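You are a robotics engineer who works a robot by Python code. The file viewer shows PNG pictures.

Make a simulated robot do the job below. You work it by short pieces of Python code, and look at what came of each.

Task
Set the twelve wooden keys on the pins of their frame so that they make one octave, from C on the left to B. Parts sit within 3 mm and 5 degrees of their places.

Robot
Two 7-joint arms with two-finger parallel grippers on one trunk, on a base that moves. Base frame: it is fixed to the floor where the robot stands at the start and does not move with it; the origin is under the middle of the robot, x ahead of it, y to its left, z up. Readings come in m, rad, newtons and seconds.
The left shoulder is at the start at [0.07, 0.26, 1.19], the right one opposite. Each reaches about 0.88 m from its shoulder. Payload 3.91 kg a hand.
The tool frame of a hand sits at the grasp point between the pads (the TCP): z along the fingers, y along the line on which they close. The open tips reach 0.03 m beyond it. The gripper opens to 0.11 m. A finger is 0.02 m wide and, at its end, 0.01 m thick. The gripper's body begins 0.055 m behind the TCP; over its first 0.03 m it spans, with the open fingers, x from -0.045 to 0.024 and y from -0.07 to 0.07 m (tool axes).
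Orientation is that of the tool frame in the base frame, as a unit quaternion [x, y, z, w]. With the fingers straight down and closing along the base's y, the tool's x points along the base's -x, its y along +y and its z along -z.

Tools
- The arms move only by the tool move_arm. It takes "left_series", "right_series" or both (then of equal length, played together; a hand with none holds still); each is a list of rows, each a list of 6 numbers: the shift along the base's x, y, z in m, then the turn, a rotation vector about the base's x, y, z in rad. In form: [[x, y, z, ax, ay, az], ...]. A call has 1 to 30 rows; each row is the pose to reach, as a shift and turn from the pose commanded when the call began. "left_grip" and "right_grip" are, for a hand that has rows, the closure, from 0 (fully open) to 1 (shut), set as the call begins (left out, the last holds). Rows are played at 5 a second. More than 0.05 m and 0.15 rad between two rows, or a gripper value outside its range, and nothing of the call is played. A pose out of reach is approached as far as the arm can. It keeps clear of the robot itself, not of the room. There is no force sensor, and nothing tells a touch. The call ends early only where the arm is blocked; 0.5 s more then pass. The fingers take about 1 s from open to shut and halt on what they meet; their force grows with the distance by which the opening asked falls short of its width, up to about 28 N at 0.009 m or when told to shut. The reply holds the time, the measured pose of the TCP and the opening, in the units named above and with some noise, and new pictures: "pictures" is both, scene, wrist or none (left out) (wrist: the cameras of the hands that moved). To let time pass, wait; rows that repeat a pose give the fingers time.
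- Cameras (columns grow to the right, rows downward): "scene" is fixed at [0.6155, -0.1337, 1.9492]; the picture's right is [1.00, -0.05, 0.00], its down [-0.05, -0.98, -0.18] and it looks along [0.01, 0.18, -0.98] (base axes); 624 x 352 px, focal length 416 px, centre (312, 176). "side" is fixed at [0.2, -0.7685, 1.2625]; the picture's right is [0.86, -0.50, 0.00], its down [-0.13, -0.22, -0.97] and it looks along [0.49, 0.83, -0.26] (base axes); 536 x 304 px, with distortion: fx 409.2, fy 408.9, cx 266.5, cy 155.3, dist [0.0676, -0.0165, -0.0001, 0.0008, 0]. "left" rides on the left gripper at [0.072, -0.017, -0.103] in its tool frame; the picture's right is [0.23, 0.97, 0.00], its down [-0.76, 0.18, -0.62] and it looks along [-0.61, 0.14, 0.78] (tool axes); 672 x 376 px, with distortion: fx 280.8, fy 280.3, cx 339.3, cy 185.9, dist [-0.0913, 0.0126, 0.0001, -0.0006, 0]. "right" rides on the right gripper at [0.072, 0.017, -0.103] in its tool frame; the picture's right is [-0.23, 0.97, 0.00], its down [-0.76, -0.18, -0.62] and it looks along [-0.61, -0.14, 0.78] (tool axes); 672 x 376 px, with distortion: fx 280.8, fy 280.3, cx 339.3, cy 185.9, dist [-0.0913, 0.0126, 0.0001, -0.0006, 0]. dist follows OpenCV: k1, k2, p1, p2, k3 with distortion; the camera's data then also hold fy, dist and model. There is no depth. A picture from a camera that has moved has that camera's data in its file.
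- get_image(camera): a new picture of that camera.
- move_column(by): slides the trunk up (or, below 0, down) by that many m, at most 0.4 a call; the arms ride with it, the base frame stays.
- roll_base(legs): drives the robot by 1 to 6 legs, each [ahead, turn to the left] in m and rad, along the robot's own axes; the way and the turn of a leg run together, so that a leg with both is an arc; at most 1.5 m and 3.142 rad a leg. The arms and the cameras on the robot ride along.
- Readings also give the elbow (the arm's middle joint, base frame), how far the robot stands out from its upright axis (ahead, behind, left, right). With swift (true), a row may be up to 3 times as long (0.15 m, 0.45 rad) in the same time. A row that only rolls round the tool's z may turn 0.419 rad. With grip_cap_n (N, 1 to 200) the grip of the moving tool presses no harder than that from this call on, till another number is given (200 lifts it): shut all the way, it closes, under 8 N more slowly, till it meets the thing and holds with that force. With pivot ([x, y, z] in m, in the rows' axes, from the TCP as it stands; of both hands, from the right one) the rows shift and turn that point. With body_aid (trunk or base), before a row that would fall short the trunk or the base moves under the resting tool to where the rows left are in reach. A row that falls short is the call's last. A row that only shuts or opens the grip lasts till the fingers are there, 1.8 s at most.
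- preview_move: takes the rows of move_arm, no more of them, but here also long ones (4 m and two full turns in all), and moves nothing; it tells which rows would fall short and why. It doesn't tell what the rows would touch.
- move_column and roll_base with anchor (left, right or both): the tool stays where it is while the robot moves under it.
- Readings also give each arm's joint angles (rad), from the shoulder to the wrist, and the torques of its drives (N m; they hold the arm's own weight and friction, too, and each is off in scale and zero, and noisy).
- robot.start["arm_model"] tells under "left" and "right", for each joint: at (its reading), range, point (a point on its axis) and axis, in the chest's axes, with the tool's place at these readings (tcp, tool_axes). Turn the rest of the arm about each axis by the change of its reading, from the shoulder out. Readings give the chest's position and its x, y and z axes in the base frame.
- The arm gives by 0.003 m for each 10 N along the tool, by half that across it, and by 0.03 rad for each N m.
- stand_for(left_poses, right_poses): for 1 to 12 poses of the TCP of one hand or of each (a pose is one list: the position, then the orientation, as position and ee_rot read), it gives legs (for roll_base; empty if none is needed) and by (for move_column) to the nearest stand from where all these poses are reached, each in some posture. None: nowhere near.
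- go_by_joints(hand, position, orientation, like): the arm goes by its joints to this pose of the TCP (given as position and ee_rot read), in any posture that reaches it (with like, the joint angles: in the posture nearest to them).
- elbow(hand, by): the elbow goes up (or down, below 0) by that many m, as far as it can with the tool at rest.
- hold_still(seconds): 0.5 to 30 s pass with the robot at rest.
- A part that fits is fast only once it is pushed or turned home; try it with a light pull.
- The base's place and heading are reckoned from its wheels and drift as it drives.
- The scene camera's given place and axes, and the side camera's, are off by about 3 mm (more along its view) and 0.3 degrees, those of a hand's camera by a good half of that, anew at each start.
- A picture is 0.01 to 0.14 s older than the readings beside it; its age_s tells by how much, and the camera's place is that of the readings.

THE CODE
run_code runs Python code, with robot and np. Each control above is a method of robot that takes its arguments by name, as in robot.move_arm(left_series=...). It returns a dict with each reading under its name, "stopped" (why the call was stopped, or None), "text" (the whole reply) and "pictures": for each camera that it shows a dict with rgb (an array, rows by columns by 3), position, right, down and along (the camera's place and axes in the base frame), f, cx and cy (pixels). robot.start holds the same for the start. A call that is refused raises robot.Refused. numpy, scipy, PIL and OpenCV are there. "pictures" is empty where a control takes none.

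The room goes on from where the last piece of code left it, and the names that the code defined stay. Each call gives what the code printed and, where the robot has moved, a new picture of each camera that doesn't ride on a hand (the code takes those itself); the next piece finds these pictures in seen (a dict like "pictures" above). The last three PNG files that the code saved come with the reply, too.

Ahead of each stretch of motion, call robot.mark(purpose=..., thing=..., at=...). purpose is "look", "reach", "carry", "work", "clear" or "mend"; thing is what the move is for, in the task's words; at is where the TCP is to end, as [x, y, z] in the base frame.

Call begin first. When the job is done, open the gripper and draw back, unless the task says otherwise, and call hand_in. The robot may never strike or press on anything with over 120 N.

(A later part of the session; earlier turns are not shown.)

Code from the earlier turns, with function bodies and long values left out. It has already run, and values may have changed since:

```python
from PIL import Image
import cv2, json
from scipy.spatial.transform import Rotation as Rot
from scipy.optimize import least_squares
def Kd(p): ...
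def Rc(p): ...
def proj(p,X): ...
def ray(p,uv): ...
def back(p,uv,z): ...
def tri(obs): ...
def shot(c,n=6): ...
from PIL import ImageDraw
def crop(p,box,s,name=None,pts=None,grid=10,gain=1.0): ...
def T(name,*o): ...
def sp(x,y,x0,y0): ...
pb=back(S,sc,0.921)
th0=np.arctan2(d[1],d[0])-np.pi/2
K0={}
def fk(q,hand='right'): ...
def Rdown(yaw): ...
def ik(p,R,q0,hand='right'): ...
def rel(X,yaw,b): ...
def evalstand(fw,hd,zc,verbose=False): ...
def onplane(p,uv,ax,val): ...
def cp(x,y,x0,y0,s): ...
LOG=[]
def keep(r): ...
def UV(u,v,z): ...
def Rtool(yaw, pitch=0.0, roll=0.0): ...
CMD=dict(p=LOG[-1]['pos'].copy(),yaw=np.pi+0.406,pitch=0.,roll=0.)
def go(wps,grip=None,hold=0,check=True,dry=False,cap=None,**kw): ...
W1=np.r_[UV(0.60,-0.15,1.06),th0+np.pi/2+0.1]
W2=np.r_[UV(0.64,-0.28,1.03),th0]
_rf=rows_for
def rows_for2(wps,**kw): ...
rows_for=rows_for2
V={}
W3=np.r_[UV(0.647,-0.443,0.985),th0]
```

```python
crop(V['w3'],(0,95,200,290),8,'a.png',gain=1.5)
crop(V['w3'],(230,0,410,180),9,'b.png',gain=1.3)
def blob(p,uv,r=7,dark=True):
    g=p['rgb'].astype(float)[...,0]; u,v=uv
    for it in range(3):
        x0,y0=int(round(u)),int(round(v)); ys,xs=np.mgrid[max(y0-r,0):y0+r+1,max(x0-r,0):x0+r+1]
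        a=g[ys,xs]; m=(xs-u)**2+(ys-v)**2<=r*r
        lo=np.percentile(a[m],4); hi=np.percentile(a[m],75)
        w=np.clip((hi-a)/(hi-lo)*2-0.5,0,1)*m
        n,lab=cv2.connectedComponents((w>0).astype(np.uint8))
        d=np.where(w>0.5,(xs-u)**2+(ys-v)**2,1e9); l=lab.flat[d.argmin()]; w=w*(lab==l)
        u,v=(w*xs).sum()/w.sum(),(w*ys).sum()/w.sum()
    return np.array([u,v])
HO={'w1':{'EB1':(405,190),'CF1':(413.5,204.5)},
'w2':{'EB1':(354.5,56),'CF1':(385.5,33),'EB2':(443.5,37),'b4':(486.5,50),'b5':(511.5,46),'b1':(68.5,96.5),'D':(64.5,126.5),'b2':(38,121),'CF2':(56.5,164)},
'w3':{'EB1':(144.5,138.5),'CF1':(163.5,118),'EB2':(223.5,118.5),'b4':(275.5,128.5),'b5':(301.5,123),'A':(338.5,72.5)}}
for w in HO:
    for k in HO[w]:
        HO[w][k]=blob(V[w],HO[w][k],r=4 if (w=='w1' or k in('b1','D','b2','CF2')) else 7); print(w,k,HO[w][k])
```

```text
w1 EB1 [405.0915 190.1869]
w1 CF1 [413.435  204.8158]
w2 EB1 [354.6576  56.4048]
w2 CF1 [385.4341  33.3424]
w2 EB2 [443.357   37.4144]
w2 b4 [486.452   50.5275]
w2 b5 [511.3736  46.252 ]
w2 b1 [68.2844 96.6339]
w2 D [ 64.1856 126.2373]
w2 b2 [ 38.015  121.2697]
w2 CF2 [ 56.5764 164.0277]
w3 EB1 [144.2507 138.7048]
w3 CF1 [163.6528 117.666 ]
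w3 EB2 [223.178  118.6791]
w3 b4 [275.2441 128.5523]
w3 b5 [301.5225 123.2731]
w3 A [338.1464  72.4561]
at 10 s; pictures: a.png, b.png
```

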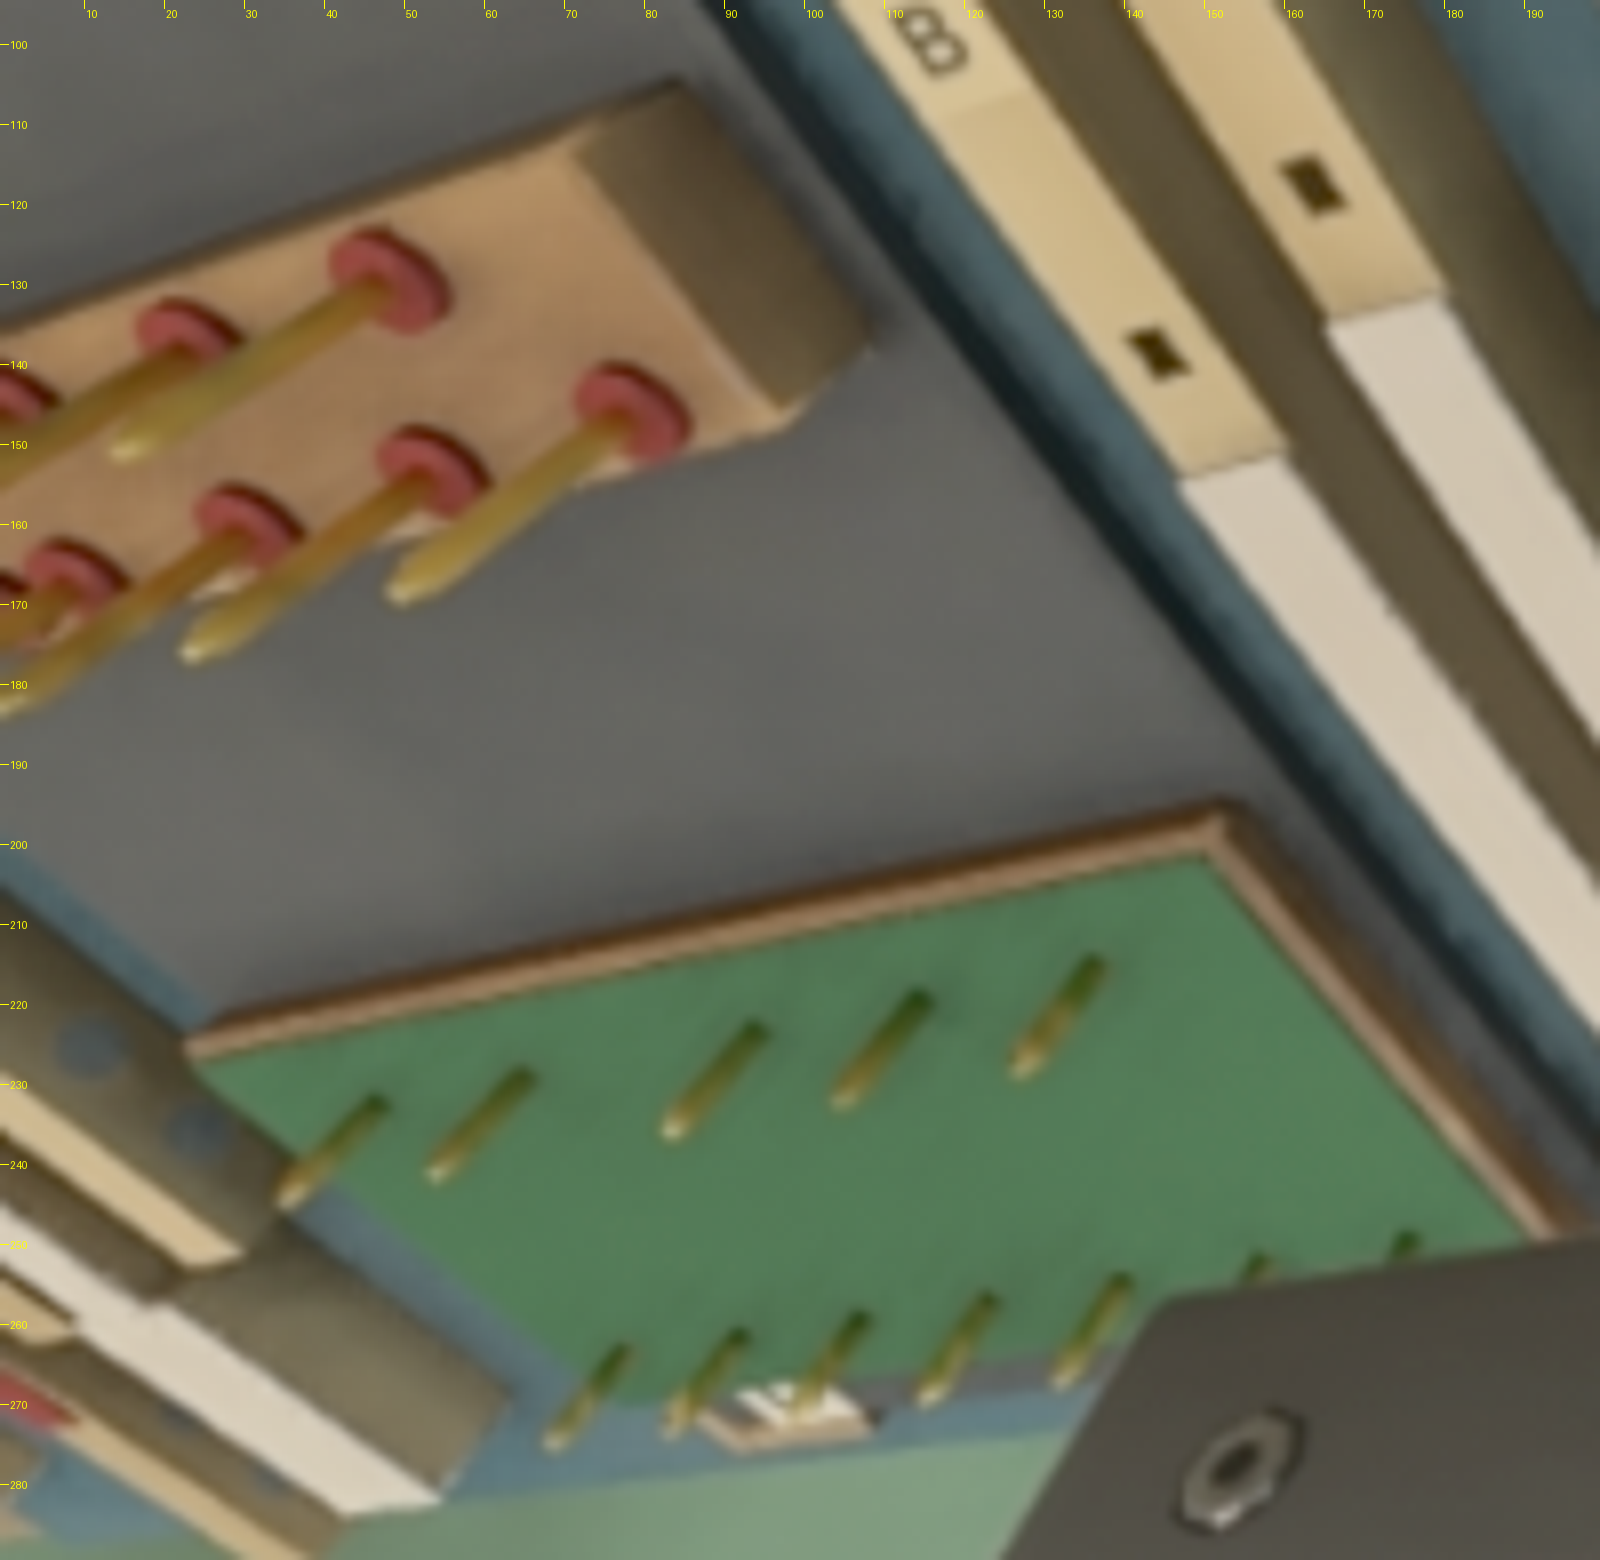

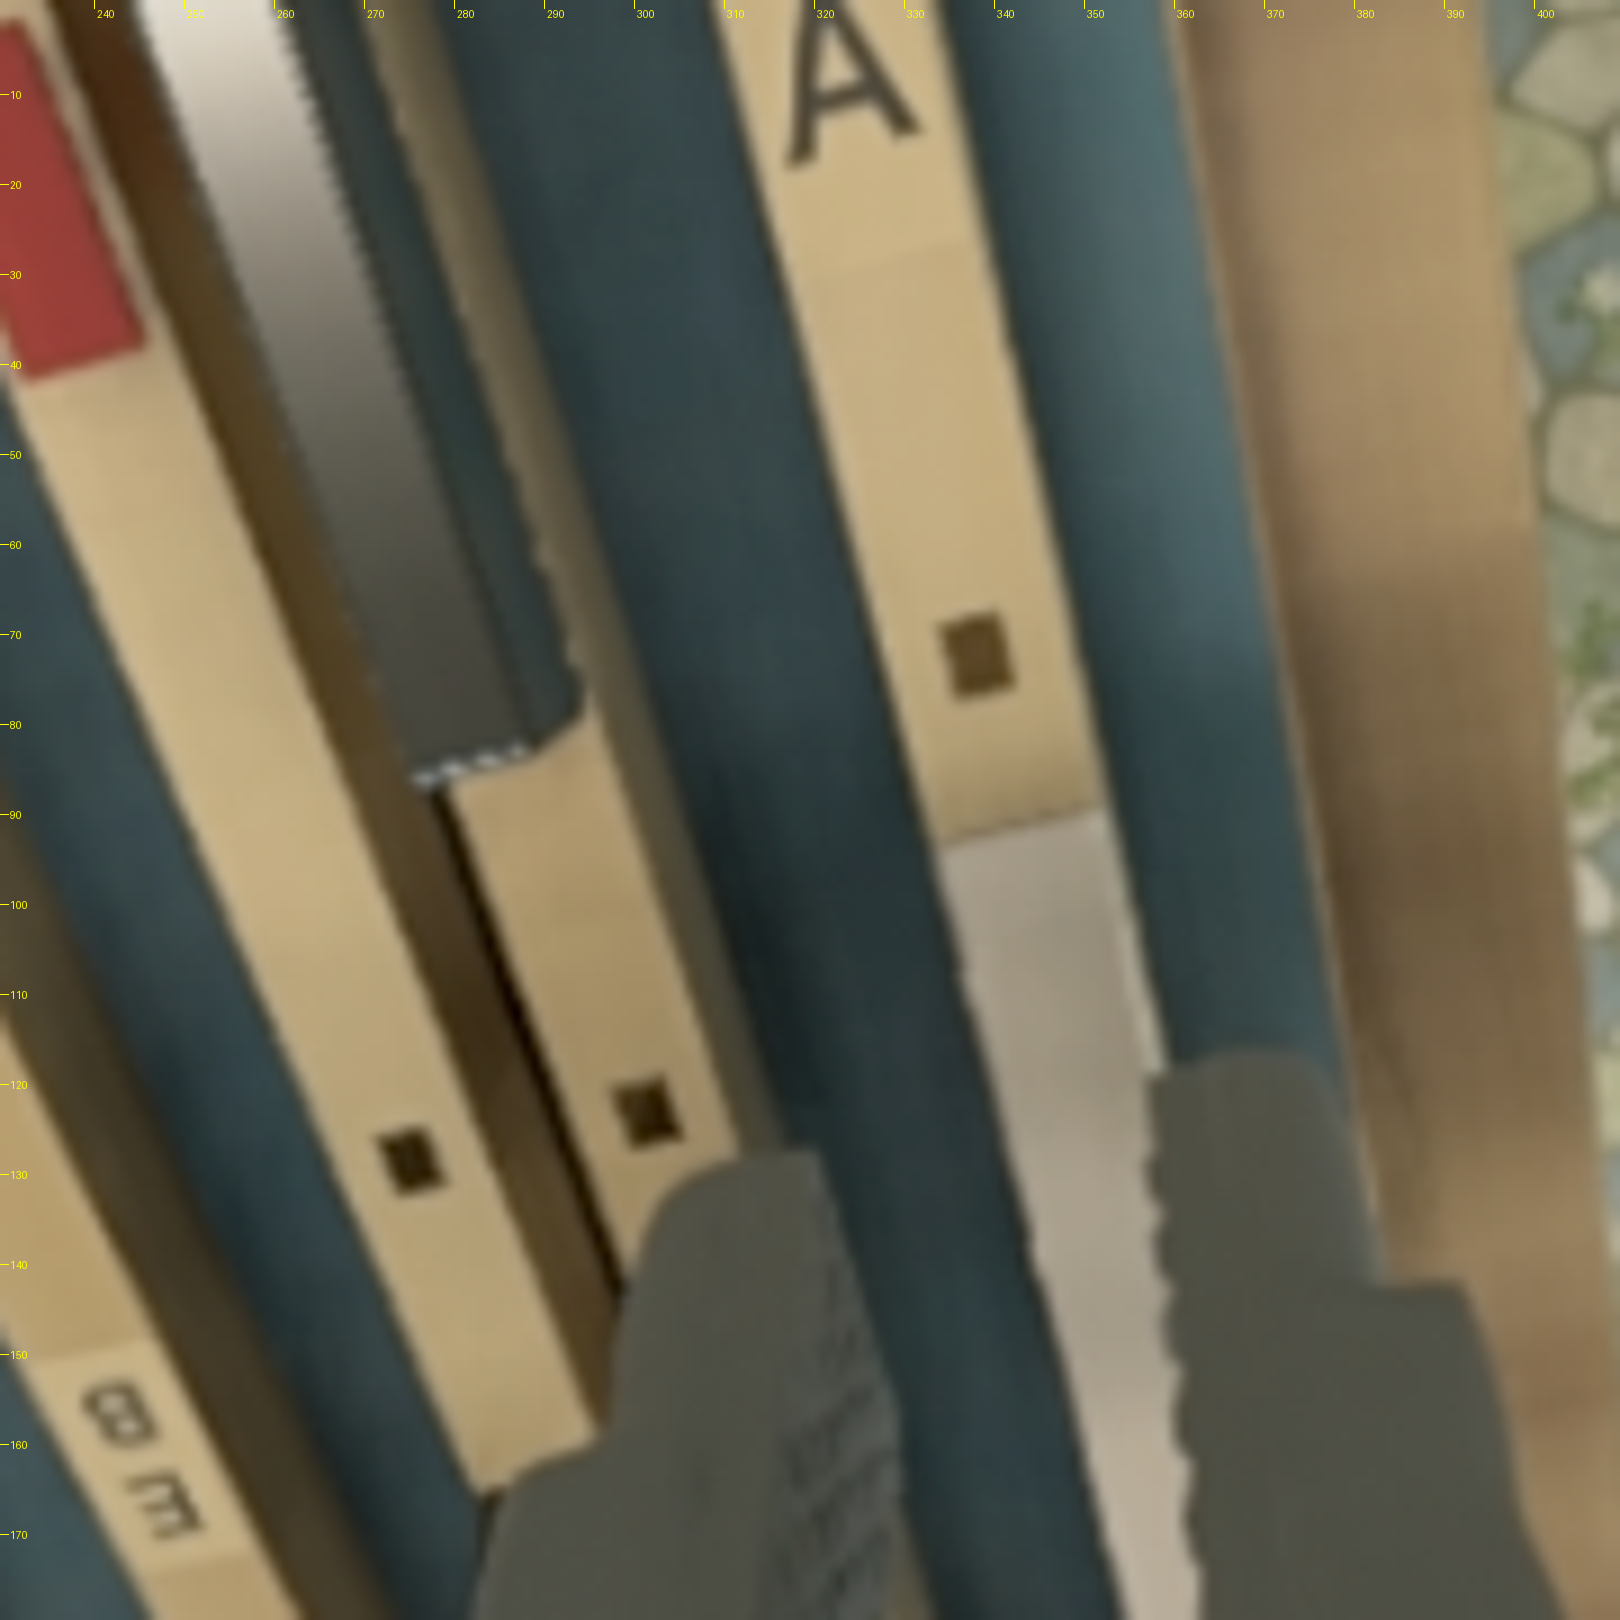

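```python
MR=np.array([(-0.2282,0.9736,0),(-0.7609,-0.1784,-0.6239),(-0.6075,-0.1424,0.7815)]); u_,s_,v_=np.linalg.svd(MR); MR=u_@v_
for l in LOG:
    Rt=l['cR'].T@MR
    print(Rt.T@(l['cpos']-l['pos']), Rot.from_matrix(Rt.T@Rot.from_quat(l['quat']).as_matrix()).as_rotvec(), 'tilt',Rt[:,2][:2],'yaw',np.arctan2(Rt[1,0],Rt[0,0]))
NM=['C','C#','D','D#','E','F','F#','G','G#','A','A#','B']
OBS=[]
def addobs(w,kind,d,x0,y0,s,sig):
    for k,(x,y) in d.items(): OBS.append((w,kind,k,np.array(cp(x,y,x0,y0,s)),sig))
addobs('w1','wash',{'C#':(1517,71),'D':(1352,222),'D#':(1499,335),'E':(1344,472),'F':(1340,580),'F#':(1474,667),'G':(1333,777),'G#':(1459,854),'A':(1325,954),'A#':(1443,1021),'B':(1318,1108)},230,0,7,.3)
addobs('w1','tip',{'C#':(1608,105),'D':(1422,275),'D#':(1582,398),'E':(1408,550),'F':(1401,665),'G':(1386,878),'G#':(1524,958),'A':(1375,1062),'A#':(1502,1133),'B':(1364,1227)},230,0,7,.3)
addobs('w1','ftip',{'C':(144,177),'D':(204,396),'E':(261,593),'F':(310,770),'G':(357,933),'A':(397,1078),'B':(435,1210),'C#':(636,192),'D#':(679,457),'F#':(725,780),'G#':(753,962),'A#':(777,1124)},230,0,7,.35)
addobs('w2','wash',{'C#':(283,604),'D#':(512,526),'F#':(876,405),'G#':(1134,324),'A#':(1407,245),'C':(284,801),'D':(501,731),'E':(730,657),'F':(849,622),'G':(1090,550),'A':(1347,479),'B':(1616,405)},85,10,8,.3)
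addobs('w2','tip',{'C#':(95,716),'D#':(337,633),'F#':(731,502),'G#':(1017,412),'A#':(1322,321),'D':(336,853),'E':(587,776),'F':(713,739),'G':(977,662),'A':(1261,582),'B':(1562,501)},85,10,8,.3)
addobs('w2','ftip',{'C#':(250,592),'D#':(453,551),'F#':(766,484),'G#':(988,435),'C':(416,897),'E':(723,847),'F':(886,819)},150,110,8,.5)
addobs('w3','wash',{'A#':(389,281),'B':(632,412),'A':(432,471),'G':(247,528)},0,95,8,.5)
addobs('w3','tip',{'A#':(122,451),'B':(398,594),'A':(190,654)},0,95,8,.4)
addobs('w3','ftip',{'C#':(287,1198),'D#':(435,1174),'F#':(671,1131),'G#':(842,1101),'A#':(1022,1070),'C':(553,1441),'F':(928,1398),'G':(1063,1380)},0,95,8,.5)
for w in HO:
    for k in HO[w]: OBS.append((w,'hole',k,HO[w][k],.25))
def corr(p,d):
    R=Rc(p); q=dict(p); q['position']=np.array(p['position'])+R.T@d[:3]
    R2=Rot.from_rotvec(d[3:]).as_matrix().T@R; q['right'],q['down'],q['along']=R2; return q
def bundle(sp_=0.0005,sr_=0.002,verbose=True):
    views=sorted(set(o[0] for o in OBS)); holes=sorted(set(o[2] for o in OBS if o[1]=='hole'))
    par={'m':np.zeros(6),'F':np.array([0.688,0.027,th0]),'z':np.array([.921,.95,.929,.913]),'u':np.array([.018,-.13,-.07]),
     'vb':-(np.arange(12)-5.5)*.0139,'vf':-(np.arange(12)-5.5)*.0139}
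    for w in views: par['n'+w]=np.zeros(6)
    for h in holes: par['h'+h]=K0[h.split('_')[0]][0][:2].copy()
    ks=list(par); sz=np.cumsum([0]+[len(par[k]) for k in ks])
    un=lambda x:{k:x[sz[i]:sz[i+1]] for i,k in enumerate(ks)}
    def pt(P_,kind,k):
        if kind=='hole': return np.r_[P_['h'+k],P_['z'][3]]
        i=NM.index(k); bl='#' in k
        if kind=='ftip': u=P_['u'][2 if bl else 1]; v=P_['vf'][i]; z=P_['z'][2]
        else: u=P_['u'][0]*bl; v=P_['vb'][i]; z=P_['z'][0 if kind=='wash' else 1]
        c,s=np.cos(P_['F'][2]),np.sin(P_['F'][2]); return np.array([P_['F'][0]+c*u-s*v,P_['F'][1]+s*u+c*v,z])
    def f(x,raw=False):
        P_=un(x); res=[]
        for w in views:
            c=corr(corr(V[w],P_['n'+w]),P_['m']); oo=[o for o in OBS if o[0]==w]
            e=proj(c,[pt(P_,o[1],o[2]) for o in oo])-np.array([o[3] for o in oo])
            if raw: print(w,'rms',np.sqrt((e**2).mean()).round(3),[(o[1],o[2],np.round(x_,1).tolist()) for o,x_ in zip(oo,e) if abs(x_).max()>0.8])
            res.append((e/np.array([o[4] for o in oo])[:,None]).ravel())
            res.append(P_['n'+w]/np.r_[[sp_]*3,[sr_]*3])
        res.append(P_['m']/np.r_[[.0025]*3,[.004]*3]); res.append([P_['vb'].mean()/1e-5])
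        res.append([(P_['vb'][i]-P_['vf'][i])/1e-4 for i in (1,3,6,8,10)])
        return np.concatenate(res)
    r=least_squares(f,np.concatenate([par[k] for k in ks]),x_scale=1e-3,loss='soft_l1',f_scale=2)
    P_=un(r.x); sd_=un(np.sqrt(np.diag(np.linalg.inv(r.jac.T@r.jac))))
    if verbose:
        f(r.x,True); print('cost',r.cost)
        for k in ks: print(k,np.round(P_[k]*1000,2),'+-',np.round(sd_[k]*1000,2)[:6])
    return P_
B1=bundle()
B2=bundle(0.00005,0.0001)
```

```text
[ 0.0729  0.0189 -0.1021] [-0.001   0.0015  0.0024] tilt [-0.0005  0.001 ] yaw -3.1411984105178816
[ 0.0718  0.0184 -0.1031] [-0.0011  0.0007  0.0018] tilt [0.0007 0.0012] yaw -2.735238017472752
[ 0.0731  0.018  -0.1027] [-0.0016 -0.0013  0.0017] tilt [0.0024 0.    ] yaw 1.9495180060458757
[ 0.0732  0.0151 -0.1031] [ 0.0005 -0.0013  0.0004] tilt [-0.0009  0.0016] yaw 0.2751467236604121
[ 0.0741  0.0145 -0.1036] [-0.0015 -0.0005 -0.0021] tilt [-0.0022  0.0033] yaw 0.27884810179571934
w1 rms 0.144 []
w2 rms 0.136 []
w3 rms 0.172 []
cost 16.72636457988596
m [-1.91 -0.96 -0.76 -5.18  3.55  1.63] +- [0.89 1.83 2.11 1.85 2.36 2.75]
F [692.25  21.35 278.95] +- [0.87 0.86 3.41]
z [918.6  947.7  926.72 911.05] +- [2.76 2.71 2.77 2.75]
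u [  17.96 -132.67  -79.93] +- [0.11 0.64 0.4 ]
vb [ 76.76  62.15  48.06  33.8   19.52   6.    -7.38 -20.89 -34.38 -47.78 -61.25 -74.61] +- [0.5  0.32 0.27 0.2  0.16 0.13]
vf [ 71.29  62.13  47.86  33.76  24.31   0.92  -7.38 -22.78 -34.39 -46.1  -61.25 -69.62] +- [0.42 0.33 0.38 0.22 0.32 0.3 ]
nw1 [-0.06  0.24 -0.29 -0.86 -0.07 -0.88] +- [0.5  0.48 0.47 1.7  1.63 1.52]
nw2 [ 0.08 -0.36  0.03 -0.13  0.04  0.01] +- [0.48 0.44 0.39 1.56 1.56 1.33]
nw3 [-0.09  0.07  0.22 -0.12  0.86  1.31] +- [0.49 0.45 0.44 1.62 1.61 1.41]
hA [ 767.82 -242.9 ] +- [1.07 0.99]
hCF1 [ 733.16 -121.79] +- [0.89 0.73]
hCF2 [606.16 201.95] +- [1.3 1.7]
hD [650.53 166.75] +- [1.2  1.49]
hEB1 [ 715.73 -100.71] +- [0.85 0.69]
hEB2 [ 733.42 -164.82] +- [0.9  0.75]
hb1 [679.65 146.11] +- [1.18 1.39]
hb2 [655.59 192.12] +- [1.28 1.63]
hb4 [ 727.06 -200.58] +- [0.91 0.8 ]
hb5 [ 731.93 -219.22] +- [0.94 0.85]
w1 rms 0.159 []
w2 rms 0.148 []
w3 rms 0.217 []
cost 20.970159390992787
m [-2.8  -1.06 -0.82 -5.7   6.02  0.7 ] +- [0.27 1.63 2.01 1.23 0.96 0.65]
F [691.8   21.79 280.81] +- [0.14 0.16 0.98]
z [918.82 947.89 926.9  911.22] +- [2.57 2.57 2.58 2.56]
u [  17.95 -132.42  -79.85] +- [0.07 0.19 0.15]
vb [ 76.63  62.03  47.98  33.74  19.5    6.    -7.36 -20.84 -34.32 -47.7  -61.16 -74.51] +- [0.31 0.13 0.13 0.12 0.13 0.13]
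vf [ 71.16  62.02  47.83  33.7   24.32   0.95  -7.35 -22.7  -34.32 -45.85 -61.16 -69.31] +- [0.27 0.15 0.3  0.15 0.3  0.31]
nw1 [-0.    0.01 -0.01 -0.01  0.   -0.01] +- [0.05 0.05 0.05 0.1  0.1  0.1 ]
nw2 [ 0.   -0.02  0.01  0.01  0.01 -0.01] +- [0.05 0.05 0.05 0.1  0.1  0.1 ]
nw3 [-0.    0.    0.   -0.   -0.01  0.01] +- [0.05 0.05 0.05 0.1  0.1  0.1 ]
hA [ 768.03 -242.2 ] +- [0.27 0.22]
hCF1 [ 732.99 -121.19] +- [0.22 0.17]
hCF2 [605.46 201.88] +- [0.46 0.53]
hD [649.84 166.86] +- [0.37 0.44]
hEB1 [ 715.5  -100.14] +- [0.22 0.16]
hEB2 [ 733.37 -164.24] +- [0.24 0.17]
hb1 [678.96 146.34] +- [0.33 0.39]
hb2 [654.86 192.17] +- [0.38 0.48]
hb4 [ 727.09 -200.03] +- [0.25 0.18]
hb5 [ 732.02 -218.67] +- [0.26 0.18]
at 10 s; pictures: none, as the robot has not moved
```

```python
MP=np.array([0.0725,0.0167,-0.103])
B=bundle(0.0001,0.0003,False); MC=B['m']
def cam(p): return corr(p,MC)
def toolpose(p):
    Rt=Rc(p).T@MR; return np.array(p['position'])-Rt@MP,Rt
def camTool():
    q=dict(V['w3']); q['position']=MP.copy(); q['right'],q['down'],q['along']=MR; return corr(q,MC)
cT=camTool(); print(cT['position'])
def fing(p1,p2,dy):
    c2=dict(cT); c2['position']=cT['position']-np.array([0,dy,0]); return tri([(cT,p1),(c2,p2)])
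print(fing(cp(634,144,170,130,9),cp(818,1150,230,0,9),0.046))
print(fing(cp(755,385,170,130,9),cp(900,1420,230,0,9),0.046))
print(fing(cp(153,146,430,85,9),cp(1150,1073,230,0,9),-0.046))
def frame_pts(B):
    c,s=np.cos(B['F'][2]),np.sin(B['F'][2]); o=np.r_[B['F'][:2],0]
    return o,np.array([c,s,0]),np.array([-s,c,0])
def bil(g,uv):
    from scipy.ndimage import map_coordinates
    return map_coordinates(g,[uv[:,1],uv[:,0]],order=3,mode='nearest')
def rect(p,o,yaw,z,ur,vr,res=0.0002,name=None,gain=1.2,marks=None):
    # top view on plane z: key's rear up, left on the left
    n=np.array([np.cos(yaw),np.sin(yaw),0]);t=np.array([-n[1],n[0],0])
    us=np.arange(ur[1],ur[0],-res);vs=np.arange(vr[1],vr[0],-res)
    X=np.r_[o[:2],z]+us[:,None,None]*n+vs[None,:,None]*t
    uv=proj(p,X.reshape(-1,3)).reshape(len(us),len(vs),2).astype(np.float32)
    a=cv2.remap(p['rgb'],uv[...,0],uv[...,1],cv2.INTER_CUBIC)
    a=(255*(a/255.)**(1/gain)).astype(np.uint8); im=Image.fromarray(a); d=ImageDraw.Draw(im)
    for u in np.arange(np.ceil(ur[0]*100),ur[1]*100): Y=(ur[1]-u/100)/res; d.line([0,Y,8,Y],fill=(255,255,0)); d.text((10,Y-5),'%d'%(u*10),fill=(255,255,0))
    for v in np.arange(np.ceil(vr[0]*100),vr[1]*100): X_=(vr[1]-v/100)/res; d.line([X_,0,X_,8],fill=(255,255,0)); d.text((X_+2,10),'%d'%(v*10),fill=(255,255,0))
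    for u,v in (marks or []):
        X_=(vr[1]-v)/res;Y=(ur[1]-u)/res; d.line([X_-5,Y,X_+5,Y],fill=(0,255,255)); d.line([X_,Y-5,X_,Y+5],fill=(0,255,255))
    if name: im.save(name)
    return im
def edges(p,H,yaw,z,us,slope=0.):
    n=np.array([np.cos(yaw),np.sin(yaw),0]);t=np.array([-n[1],n[0],0]); g=p['rgb'][...,0].astype(float)
    vs=np.arange(-0.0095,0.00951,0.0001); out=[]
    for u in us:
        pr=0
        for du in (-.001,-.0005,0,.0005,.001):
            uv=proj(p,np.r_[H[:2],z+slope*u]+(u+du)*n+vs[:,None]*t); pr=pr+cv2.remap(g.astype(np.float32),uv[None,:,0].astype(np.float32),uv[None,:,1].astype(np.float32),cv2.INTER_CUBIC)[0]/5
        if uv[:,1].min()<2: continue
        d=np.gradient(cv2.GaussianBlur(pr[None],(0,0),2)[0]); e=[]
        for sg,m in((1,vs<-0.003),(-1,vs>0.003)):
            dd=sg*d*m; i=dd.argmax(); w=np.clip(dd-0.5*dd[i],0,None)*(abs(np.arange(len(vs))-i)<12); e.append((w*vs).sum()/w.sum())
        out.append((u,e[0],e[1]))
    out=np.array(out); mid=(out[:,1]+out[:,2])/2; k=np.polyfit(out[:,0],mid,1)
    return dict(dyaw=k[0],off=k[1],width=np.median(out[:,2]-out[:,1]),rms=np.std(mid-np.polyval(k,out[:,0])),n=len(out),raw=out)
c3=cam(V['w3']); ZK=B['z'][3]; print(B['z'],B['F'],MC)
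HA=back(c3,[HO['w3']['A']],ZK)[0]; print(HA)
e=edges(c3,HA,0.279,ZK,np.r_[np.arange(-0.008,-0.004,.002),np.arange(0.006,0.04,0.002)]); print(e)
rect(c3,HA,0.279,ZK,(-0.16,0.05),(-0.03,0.18),name='a.png',marks=[(0,0)])
print(toolpose(V['w3']),CMD)
```

```text
[ 0.0743  0.0143 -0.103 ]
(array([ 0.0102, -0.0559,  0.03  ]), [array([-0.06, -0.2 ]), array([0.05, 0.21])])
(array([-0.0083, -0.0558,  0.0292]), [array([0.03, 0.15]), array([-0.03, -0.15])])
(array([0.0098, 0.0557, 0.0317]), [array([-0.01, -0.05]), array([0.01, 0.05])])
[0.9188 0.9479 0.9269 0.9112] [0.6918 0.0217 0.2806] [-0.0027 -0.001  -0.0008 -0.0055  0.0058  0.0008]
[ 0.768  -0.2422  0.9112]
{'dyaw': np.float64(0.003119103776009458), 'off': np.float64(-0.00013757107177978856), 'width': np.float64(0.012869353880885871), 'rms': np.float64(1.9492460050567566e-05), 'n': 18, 'raw': array([[-0.008 , -0.0067,  0.0063],
       [-0.006 , -0.0067,  0.0063],
       [ 0.006 , -0.0066,  0.0064],
       [ 0.008 , -0.0066,  0.0064],
       [ 0.01  , -0.0066,  0.0064],
       [ 0.012 , -0.0066,  0.0064],
       [ 0.014 , -0.0065,  0.0064],
       [ 0.016 , -0.0065,  0.0064],
       [ 0.018 , -0.0065,  0.0063],
       [ 0.02  , -0.0064,  0.0063],
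       [ 0.022 , -0.0065,  0.0063],
       [ 0.024 , -0.0065,  0.0063],
       [ 0.026 , -0.0065,  0.0064],
       [ 0.028 , -0.0064,  0.0064],
       [ 0.03  , -0.0065,  0.0064],
       [ 0.032 , -0.0065,  0.0064],
       [ 0.034 , -0.0065,  0.0064],
       [ 0.036 , -0.0065,  0.0063]])}
(array([ 0.7455, -0.2463,  0.9857]), array([[ 0.9614,  0.2752, -0.0022],
       [ 0.2752, -0.9614,  0.0033],
       [-0.0012, -0.0038, -1.    ]])) {'p': array([ 0.7433, -0.2496,  0.985 ]), 'yaw': np.float64(0.2764299763783422), 'pitch': np.float64(0.0), 'roll': np.float64(0.0)}
at 10 s; pictures: a.png
```

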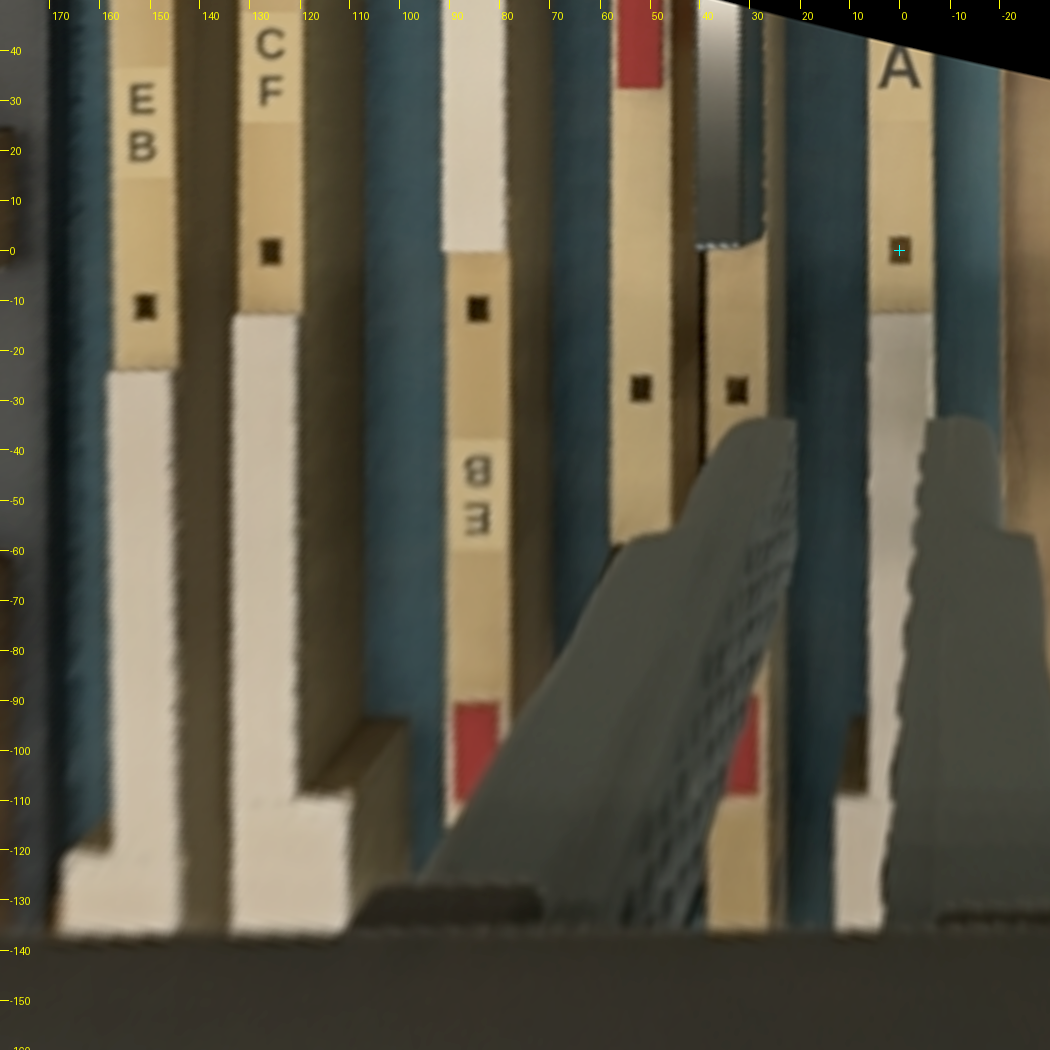

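```python
def state(p=None):
    if p is None: p=robot.get_image(camera='right')['pictures']['right']
    pos,Rt=toolpose(p); y=np.arctan2(Rt[1,0],Rt[0,0]); y+=2*np.pi*np.round((CMD['yaw']-y)/2/np.pi)
    rv=Rot.from_matrix(Rdown(y).T@Rt).as_rotvec(); return np.r_[pos,y,rv[1],rv[0]]
def cmdv(): return np.r_[CMD['p'],CMD['yaw'],CMD['pitch'],CMD['roll']]
def err(): return state()-cmdv()
for l in LOG[2:]:
    Rt=l['cR'].T@MR; y=np.arctan2(Rt[1,0],Rt[0,0]); rv=Rot.from_matrix(Rdown(y).T@Rt).as_rotvec()
    print(1000*(np.r_[l['cpos']-Rt@MP,y,rv[1],rv[0]]-l['cmd']))
def nv(y): return np.array([np.cos(y),np.sin(y),0.])
def tv(y): return np.array([-np.sin(y),np.cos(y),0.])
TIP=0.0305
yA=0.2821
tg=np.r_[HA-0.018*nv(yA)+np.array([0,0,TIP-0.014]),yA,0,0]
E=err(); print(tg,E*1000)
robot.mark(purpose='reach',thing='key A',at=tg[:3].tolist())
mid=tg.copy(); mid[2]+=0.025
r=go([mid-E,tg-E],vmax=0.02)
V['A0']=shot('right',4); print((state()-tg)*1000)
crop(V['A0'],(200,0,480,240),5,'a.png',gain=1.3,pts=proj(cam(V['A0']),[HA]),grid=20)
```

```text
[ 1.3777  2.7173  0.7256  2.2917 -0.8677 -2.2522]
[ 1.4804  3.2338  0.9581 -1.2833 -0.4016  1.7274]
[ 2.1379  3.3418  0.7494  2.4181 -1.1773  3.7876]
[ 0.7507 -0.2472  0.9277  0.2821  0.      0.    ] [ 2.1379  3.3418  0.7494  2.4181 -1.1773  3.7876]
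rows 4 t 11.2 stopped None pos [ 0.7496 -0.2499  0.9258] cmd [ 0.7486 -0.2506  0.927   0.2797  0.0012 -0.0038] w 0.0181 q [ 1.997  0.972 -2.309  1.55  -1.197  0.239 -0.906] chest 1.1908
[-1.2009 -0.1865 -1.5253 -4.6044  1.862  -3.8968]
at 11 s; pictures: scene, side, a.png
```

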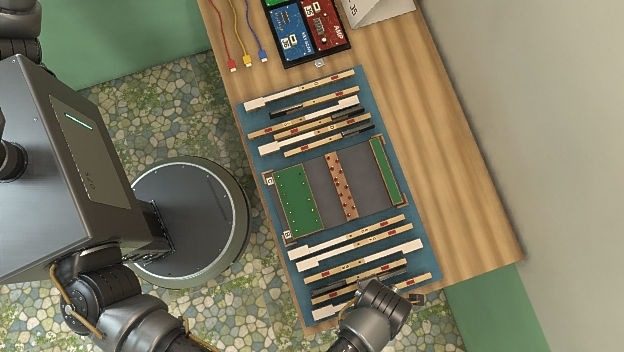

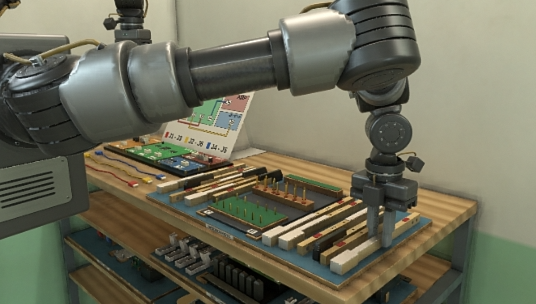

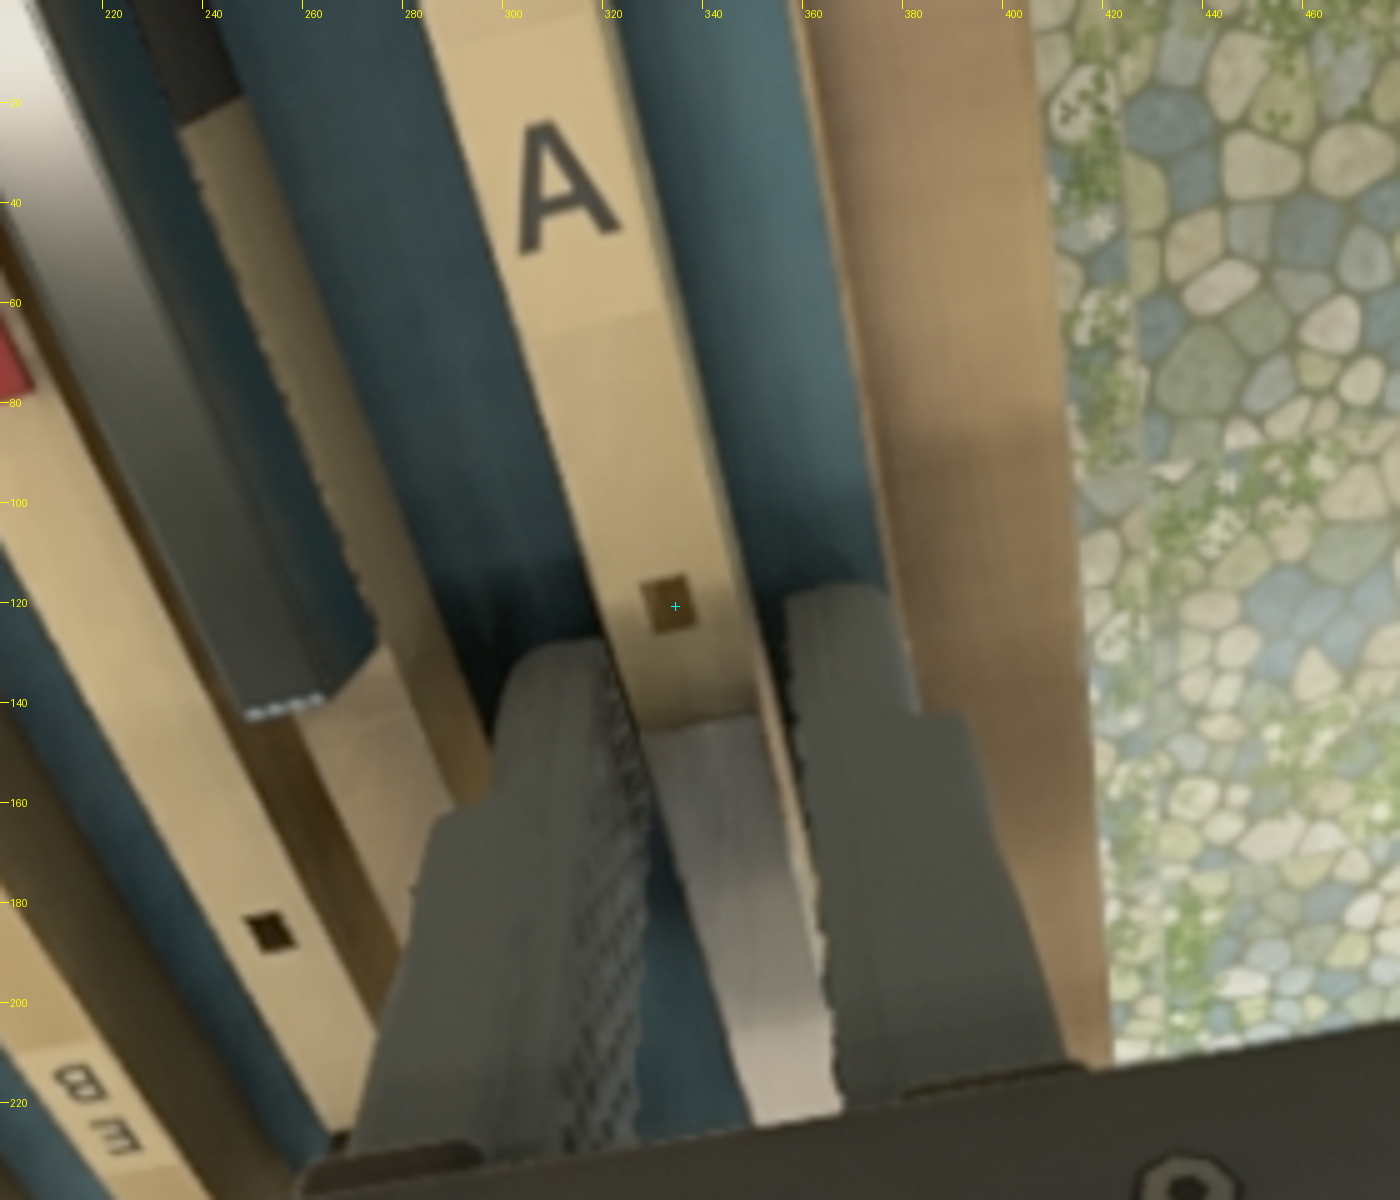

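```python
def addholes(w,keys,r=8,sig=.25):
    c=cam(V[w])
    for k in keys:
        uv=proj(c,[np.r_[B['h'+k],B['z'][3]]])[0]
        if not(8<uv[0]<664 and 8<uv[1]<230): continue
        o=blob(V[w],uv,r=r); print(k,uv,o-uv); OBS.append((w,'hole',k,o,sig))
addholes('A0',['A'],r=10); addholes('A0',['b4','EB2','CF1','EB1'],r=7)
B1=bundle(0.0005,0.002); B2=bundle(0.00005,0.0001)
crop(V['A0'],(0,0,672,376),2,'a.png',grid=50)
```

```text
A [334.6608 120.812 ] [-0.8642  1.5283]
b4 [254.1963 187.1175] [-0.5057 -1.1547]
EB2 [186.5596 175.75  ] [ 0.2285 -1.21  ]
CF1 [111.8832 173.8738] [ 1.0939 -1.3838]
EB1 [ 92.2491 196.4827] [ 1.0076 -1.5245]
A0 rms 0.154 []
w1 rms 0.143 []
w2 rms 0.135 []
w3 rms 0.19 []
cost 24.127714859241316
m [-1.54 -1.34 -0.98 -5.96  2.81  1.14] +- [0.86 1.82 2.12 1.84 2.2  2.6 ]
F [692.49  21.55 278.27] +- [0.83 0.81 3.23]
z [918.2  947.31 926.4  910.66] +- [2.73 2.7  2.74 2.72]
u [  17.98 -132.83  -80.02] +- [0.1  0.53 0.33]
vb [ 76.92  62.25  48.14  33.86  19.55   6.01  -7.4  -20.93 -34.44 -47.86 -61.36 -74.74] +- [0.45 0.27 0.23 0.18 0.15 0.13]
vf [ 71.4   62.23  47.93  33.81  24.35   0.94  -7.4  -22.79 -34.45 -46.16 -61.36 -69.73] +- [0.38 0.28 0.35 0.2  0.31 0.3 ]
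nA0 [ 0.35  0.05 -0.64 -0.68  0.6  -2.82] +- [0.41 0.4  0.48 1.89 1.79 1.75]
nw1 [-0.06  0.21 -0.27 -0.59 -0.2  -0.19] +- [0.5  0.48 0.47 1.68 1.62 1.48]
nw2 [-0.09 -0.41  0.19  0.06 -0.32  0.64] +- [0.46 0.43 0.39 1.55 1.55 1.31]
nw3 [-0.25  0.07  0.71 -0.01  0.6   2.55] +- [0.4  0.38 0.45 1.55 1.49 1.39]
hA [ 767.5 -243. ] +- [0.92 0.87]
hCF1 [ 733.34 -121.84] +- [0.8 0.7]
hCF2 [606.28 202.69] +- [1.28 1.51]
hD [650.75 167.32] +- [1.18 1.33]
hEB1 [ 715.89 -100.69] +- [0.77 0.67]
hEB2 [ 733.61 -164.84] +- [0.8 0.7]
hb1 [679.92 146.59] +- [1.15 1.25]
hb2 [655.83 192.75] +- [1.25 1.44]
hb4 [ 727.25 -200.58] +- [0.8  0.72]
hb5 [ 732.02 -219.27] +- [0.83 0.76]
A0 rms 0.389 []
w1 rms 0.176 []
w2 rms 0.166 []
w3 rms 0.338 [('hole', 'A', [-0.4, 1.2])]
cost 50.75369751597626
m [-2.42 -0.67 -0.98 -4.83  4.68 -0.26] +- [0.26 1.61 2.   1.15 0.95 0.65]
F [691.73  21.84 280.81] +- [0.14 0.16 1.01]
z [919.19 948.26 927.3  911.01] +- [2.56 2.56 2.57 2.55]
u [  17.95 -132.38  -79.83] +- [0.07 0.18 0.15]
vb [ 76.78  62.02  47.97  33.74  19.49   5.99  -7.37 -20.85 -34.34 -47.72 -61.17 -74.55] +- [0.31 0.13 0.13 0.12 0.14 0.13]
vf [ 71.11  62.    47.76  33.69  24.26   0.88  -7.37 -22.76 -34.34 -45.88 -61.17 -69.31] +- [0.27 0.15 0.3  0.15 0.3  0.31]
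nA0 [ 0.    0.07 -0.04 -0.04 -0.02 -0.04] +- [0.05 0.06 0.05 0.1  0.1  0.1 ]
nw1 [-0.    0.02 -0.02 -0.02  0.   -0.  ] +- [0.05 0.05 0.05 0.1  0.1  0.1 ]
nw2 [-0.02 -0.02  0.03  0.01 -0.01 -0.02] +- [0.05 0.05 0.05 0.1  0.1  0.1 ]
nw3 [ 0.02 -0.06  0.03  0.04  0.02  0.06] +- [0.05 0.06 0.05 0.1  0.1  0.11]
hA [ 767.11 -242.12] +- [0.33 0.2 ]
hCF1 [ 732.93 -121.28] +- [0.22 0.16]
hCF2 [604.79 203.1 ] +- [0.46 0.52]
hD [649.36 167.91] +- [0.37 0.42]
hEB1 [ 715.44 -100.18] +- [0.22 0.16]
hEB2 [ 733.32 -164.25] +- [0.24 0.15]
hb1 [678.61 147.28] +- [0.33 0.38]
hb2 [654.38 193.37] +- [0.38 0.46]
hb4 [ 727.06 -199.94] +- [0.25 0.16]
hb5 [ 731.87 -218.79] +- [0.26 0.19]
at 11 s; pictures: a.png
```

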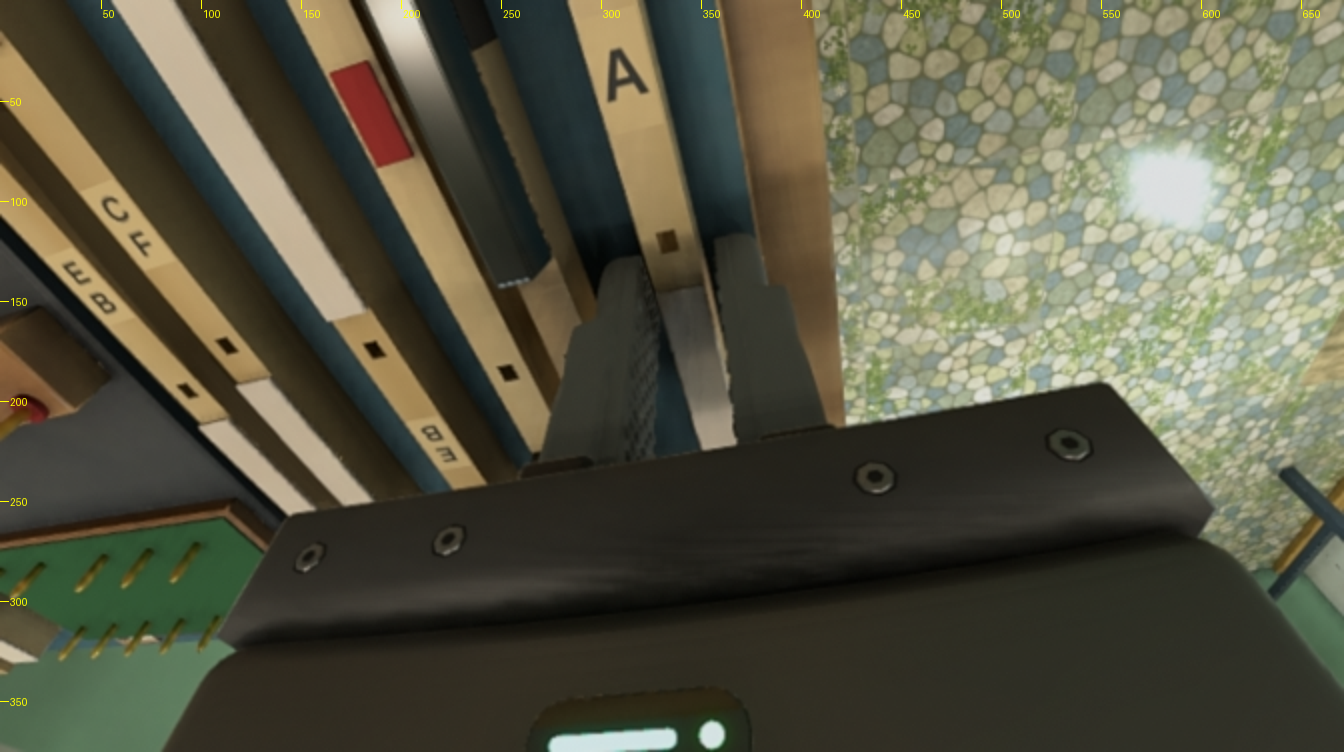

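```python
def blob(p,uv,r=8):
    g=p['rgb'].astype(np.float32)[...,0]
    bg=cv2.morphologyEx(g,cv2.MORPH_CLOSE,cv2.getStructuringElement(cv2.MORPH_ELLIPSE,(2*r+1,2*r+1)))
    ra=g/np.maximum(bg,1); u,v=uv
    for it in range(3):
        x0,y0=int(round(u)),int(round(v)); ys,xs=np.mgrid[max(y0-r,0):y0+r+1,max(x0-r,0):x0+r+1]
        a=ra[ys,xs]; m=(xs-u)**2+(ys-v)**2<=r*r
        lo=np.percentile(a[m],5)
        w=np.clip((1-a)/(1-lo)*2-0.5,0,1)*m
        n,lab=cv2.connectedComponents((w>0).astype(np.uint8))
        d=np.where(w>0.5,(xs-u)**2+(ys-v)**2,1e9); l=lab.flat[d.argmin()]; w=w*(lab==l)
        u,v=(w*xs).sum()/w.sum(),(w*ys).sum()/w.sum()
    return np.array([u,v])
for i,o in enumerate(OBS):
    if o[1]=='hole' and o[0] in('w3','A0'):
        n=blob(V[o[0]],o[3],r=9 if o[2]=='A' else 7); print(o[0],o[2],n-o[3]); OBS[i]=(o[0],o[1],o[2],n,o[4])
B=bundle(0.0004,0.0015); MC=B['m']; cT=camTool()
def grip(c,cap=None):
    a=dict(right_series=[[0,0,0,0,0,0]],right_grip=float(c))
    if cap: a['grip_cap_n']=cap
    r=robot.move_arm(**a); keep(r); LOG[-1]['cmd']=cmdv(); print('grip',r['right_grip_width'],'t',r['clock'],r['stopped']); return r
grip(1.0)
V['A1']=shot('right',4); print((state()-tg)*1000)
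crop(V['A1'],(200,0,480,240),5,'a.png',gain=1.3,grid=20)
print(blob(V['A1'],(334,120),9))
```

```text
w3 EB1 [-0.0074 -0.0044]
w3 CF1 [ 0.025  -0.0026]
w3 EB2 [-0.0117 -0.0076]
w3 b4 [-0.0103 -0.0031]
w3 b5 [-0.0116 -0.0069]
w3 A [-0.0254 -0.0461]
A0 A [-0.2785 -1.9715]
A0 b4 [-0.0521  0.0031]
A0 EB2 [-0.0066 -0.0026]
A0 CF1 [ 0.0116 -0.0044]
A0 EB1 [-0.027  -0.0017]
A0 rms 0.067 []
w1 rms 0.145 []
w2 rms 0.136 []
w3 rms 0.172 []
cost 20.426229412122694
m [-1.75 -1.37 -0.98 -5.67  3.3   0.79] +- [0.77 1.77 2.09 1.66 2.   2.34]
F [692.41  21.71 279.32] +- [0.71 0.69 2.94]
z [918.2  947.31 926.34 910.56] +- [2.7  2.67 2.7  2.69]
u [  17.98 -132.84  -80.03] +- [0.09 0.45 0.29]
vb [ 76.92  62.24  48.13  33.85  19.55   6.01  -7.4  -20.92 -34.44 -47.86 -61.35 -74.73] +- [0.42 0.24 0.21 0.16 0.15 0.13]
vf [ 71.39  62.22  47.93  33.81  24.35   0.93  -7.4  -22.81 -34.44 -46.15 -61.35 -69.71] +- [0.35 0.25 0.34 0.18 0.31 0.3 ]
nA0 [ 0.36  0.22 -0.47 -0.46 -0.22 -0.79] +- [0.34 0.33 0.39 1.43 1.36 1.21]
nw1 [-0.04  0.21 -0.26 -0.58  0.12 -0.46] +- [0.4  0.39 0.39 1.35 1.28 1.18]
nw2 [-0.11 -0.37  0.2   0.15 -0.18  0.07] +- [0.38 0.37 0.33 1.25 1.24 1.01]
nw3 [-0.23 -0.11  0.52  0.22  0.73  1.38] +- [0.33 0.31 0.37 1.23 1.2  1.05]
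hA [ 768.16 -242.69] +- [0.78 0.75]
hCF1 [ 733.43 -121.66] +- [0.67 0.61]
hCF2 [605.96 202.85] +- [1.16 1.29]
hD [650.47 167.53] +- [1.06 1.13]
hEB1 [ 715.97 -100.5 ] +- [0.65 0.58]
hEB2 [ 733.71 -164.65] +- [0.67 0.61]
hb1 [679.68 146.83] +- [1.02 1.06]
hb2 [655.53 192.98] +- [1.12 1.23]
hb4 [ 727.37 -200.38] +- [0.68 0.62]
hb5 [ 732.25 -219.09] +- [0.71 0.65]
grip 0.0115 t 12.0 None
[-0.4597 -0.1097 -0.2255 -3.0015  3.3687 -3.3668]
[334.3459 120.6463]
at 12 s; pictures: scene, side, a.png
```

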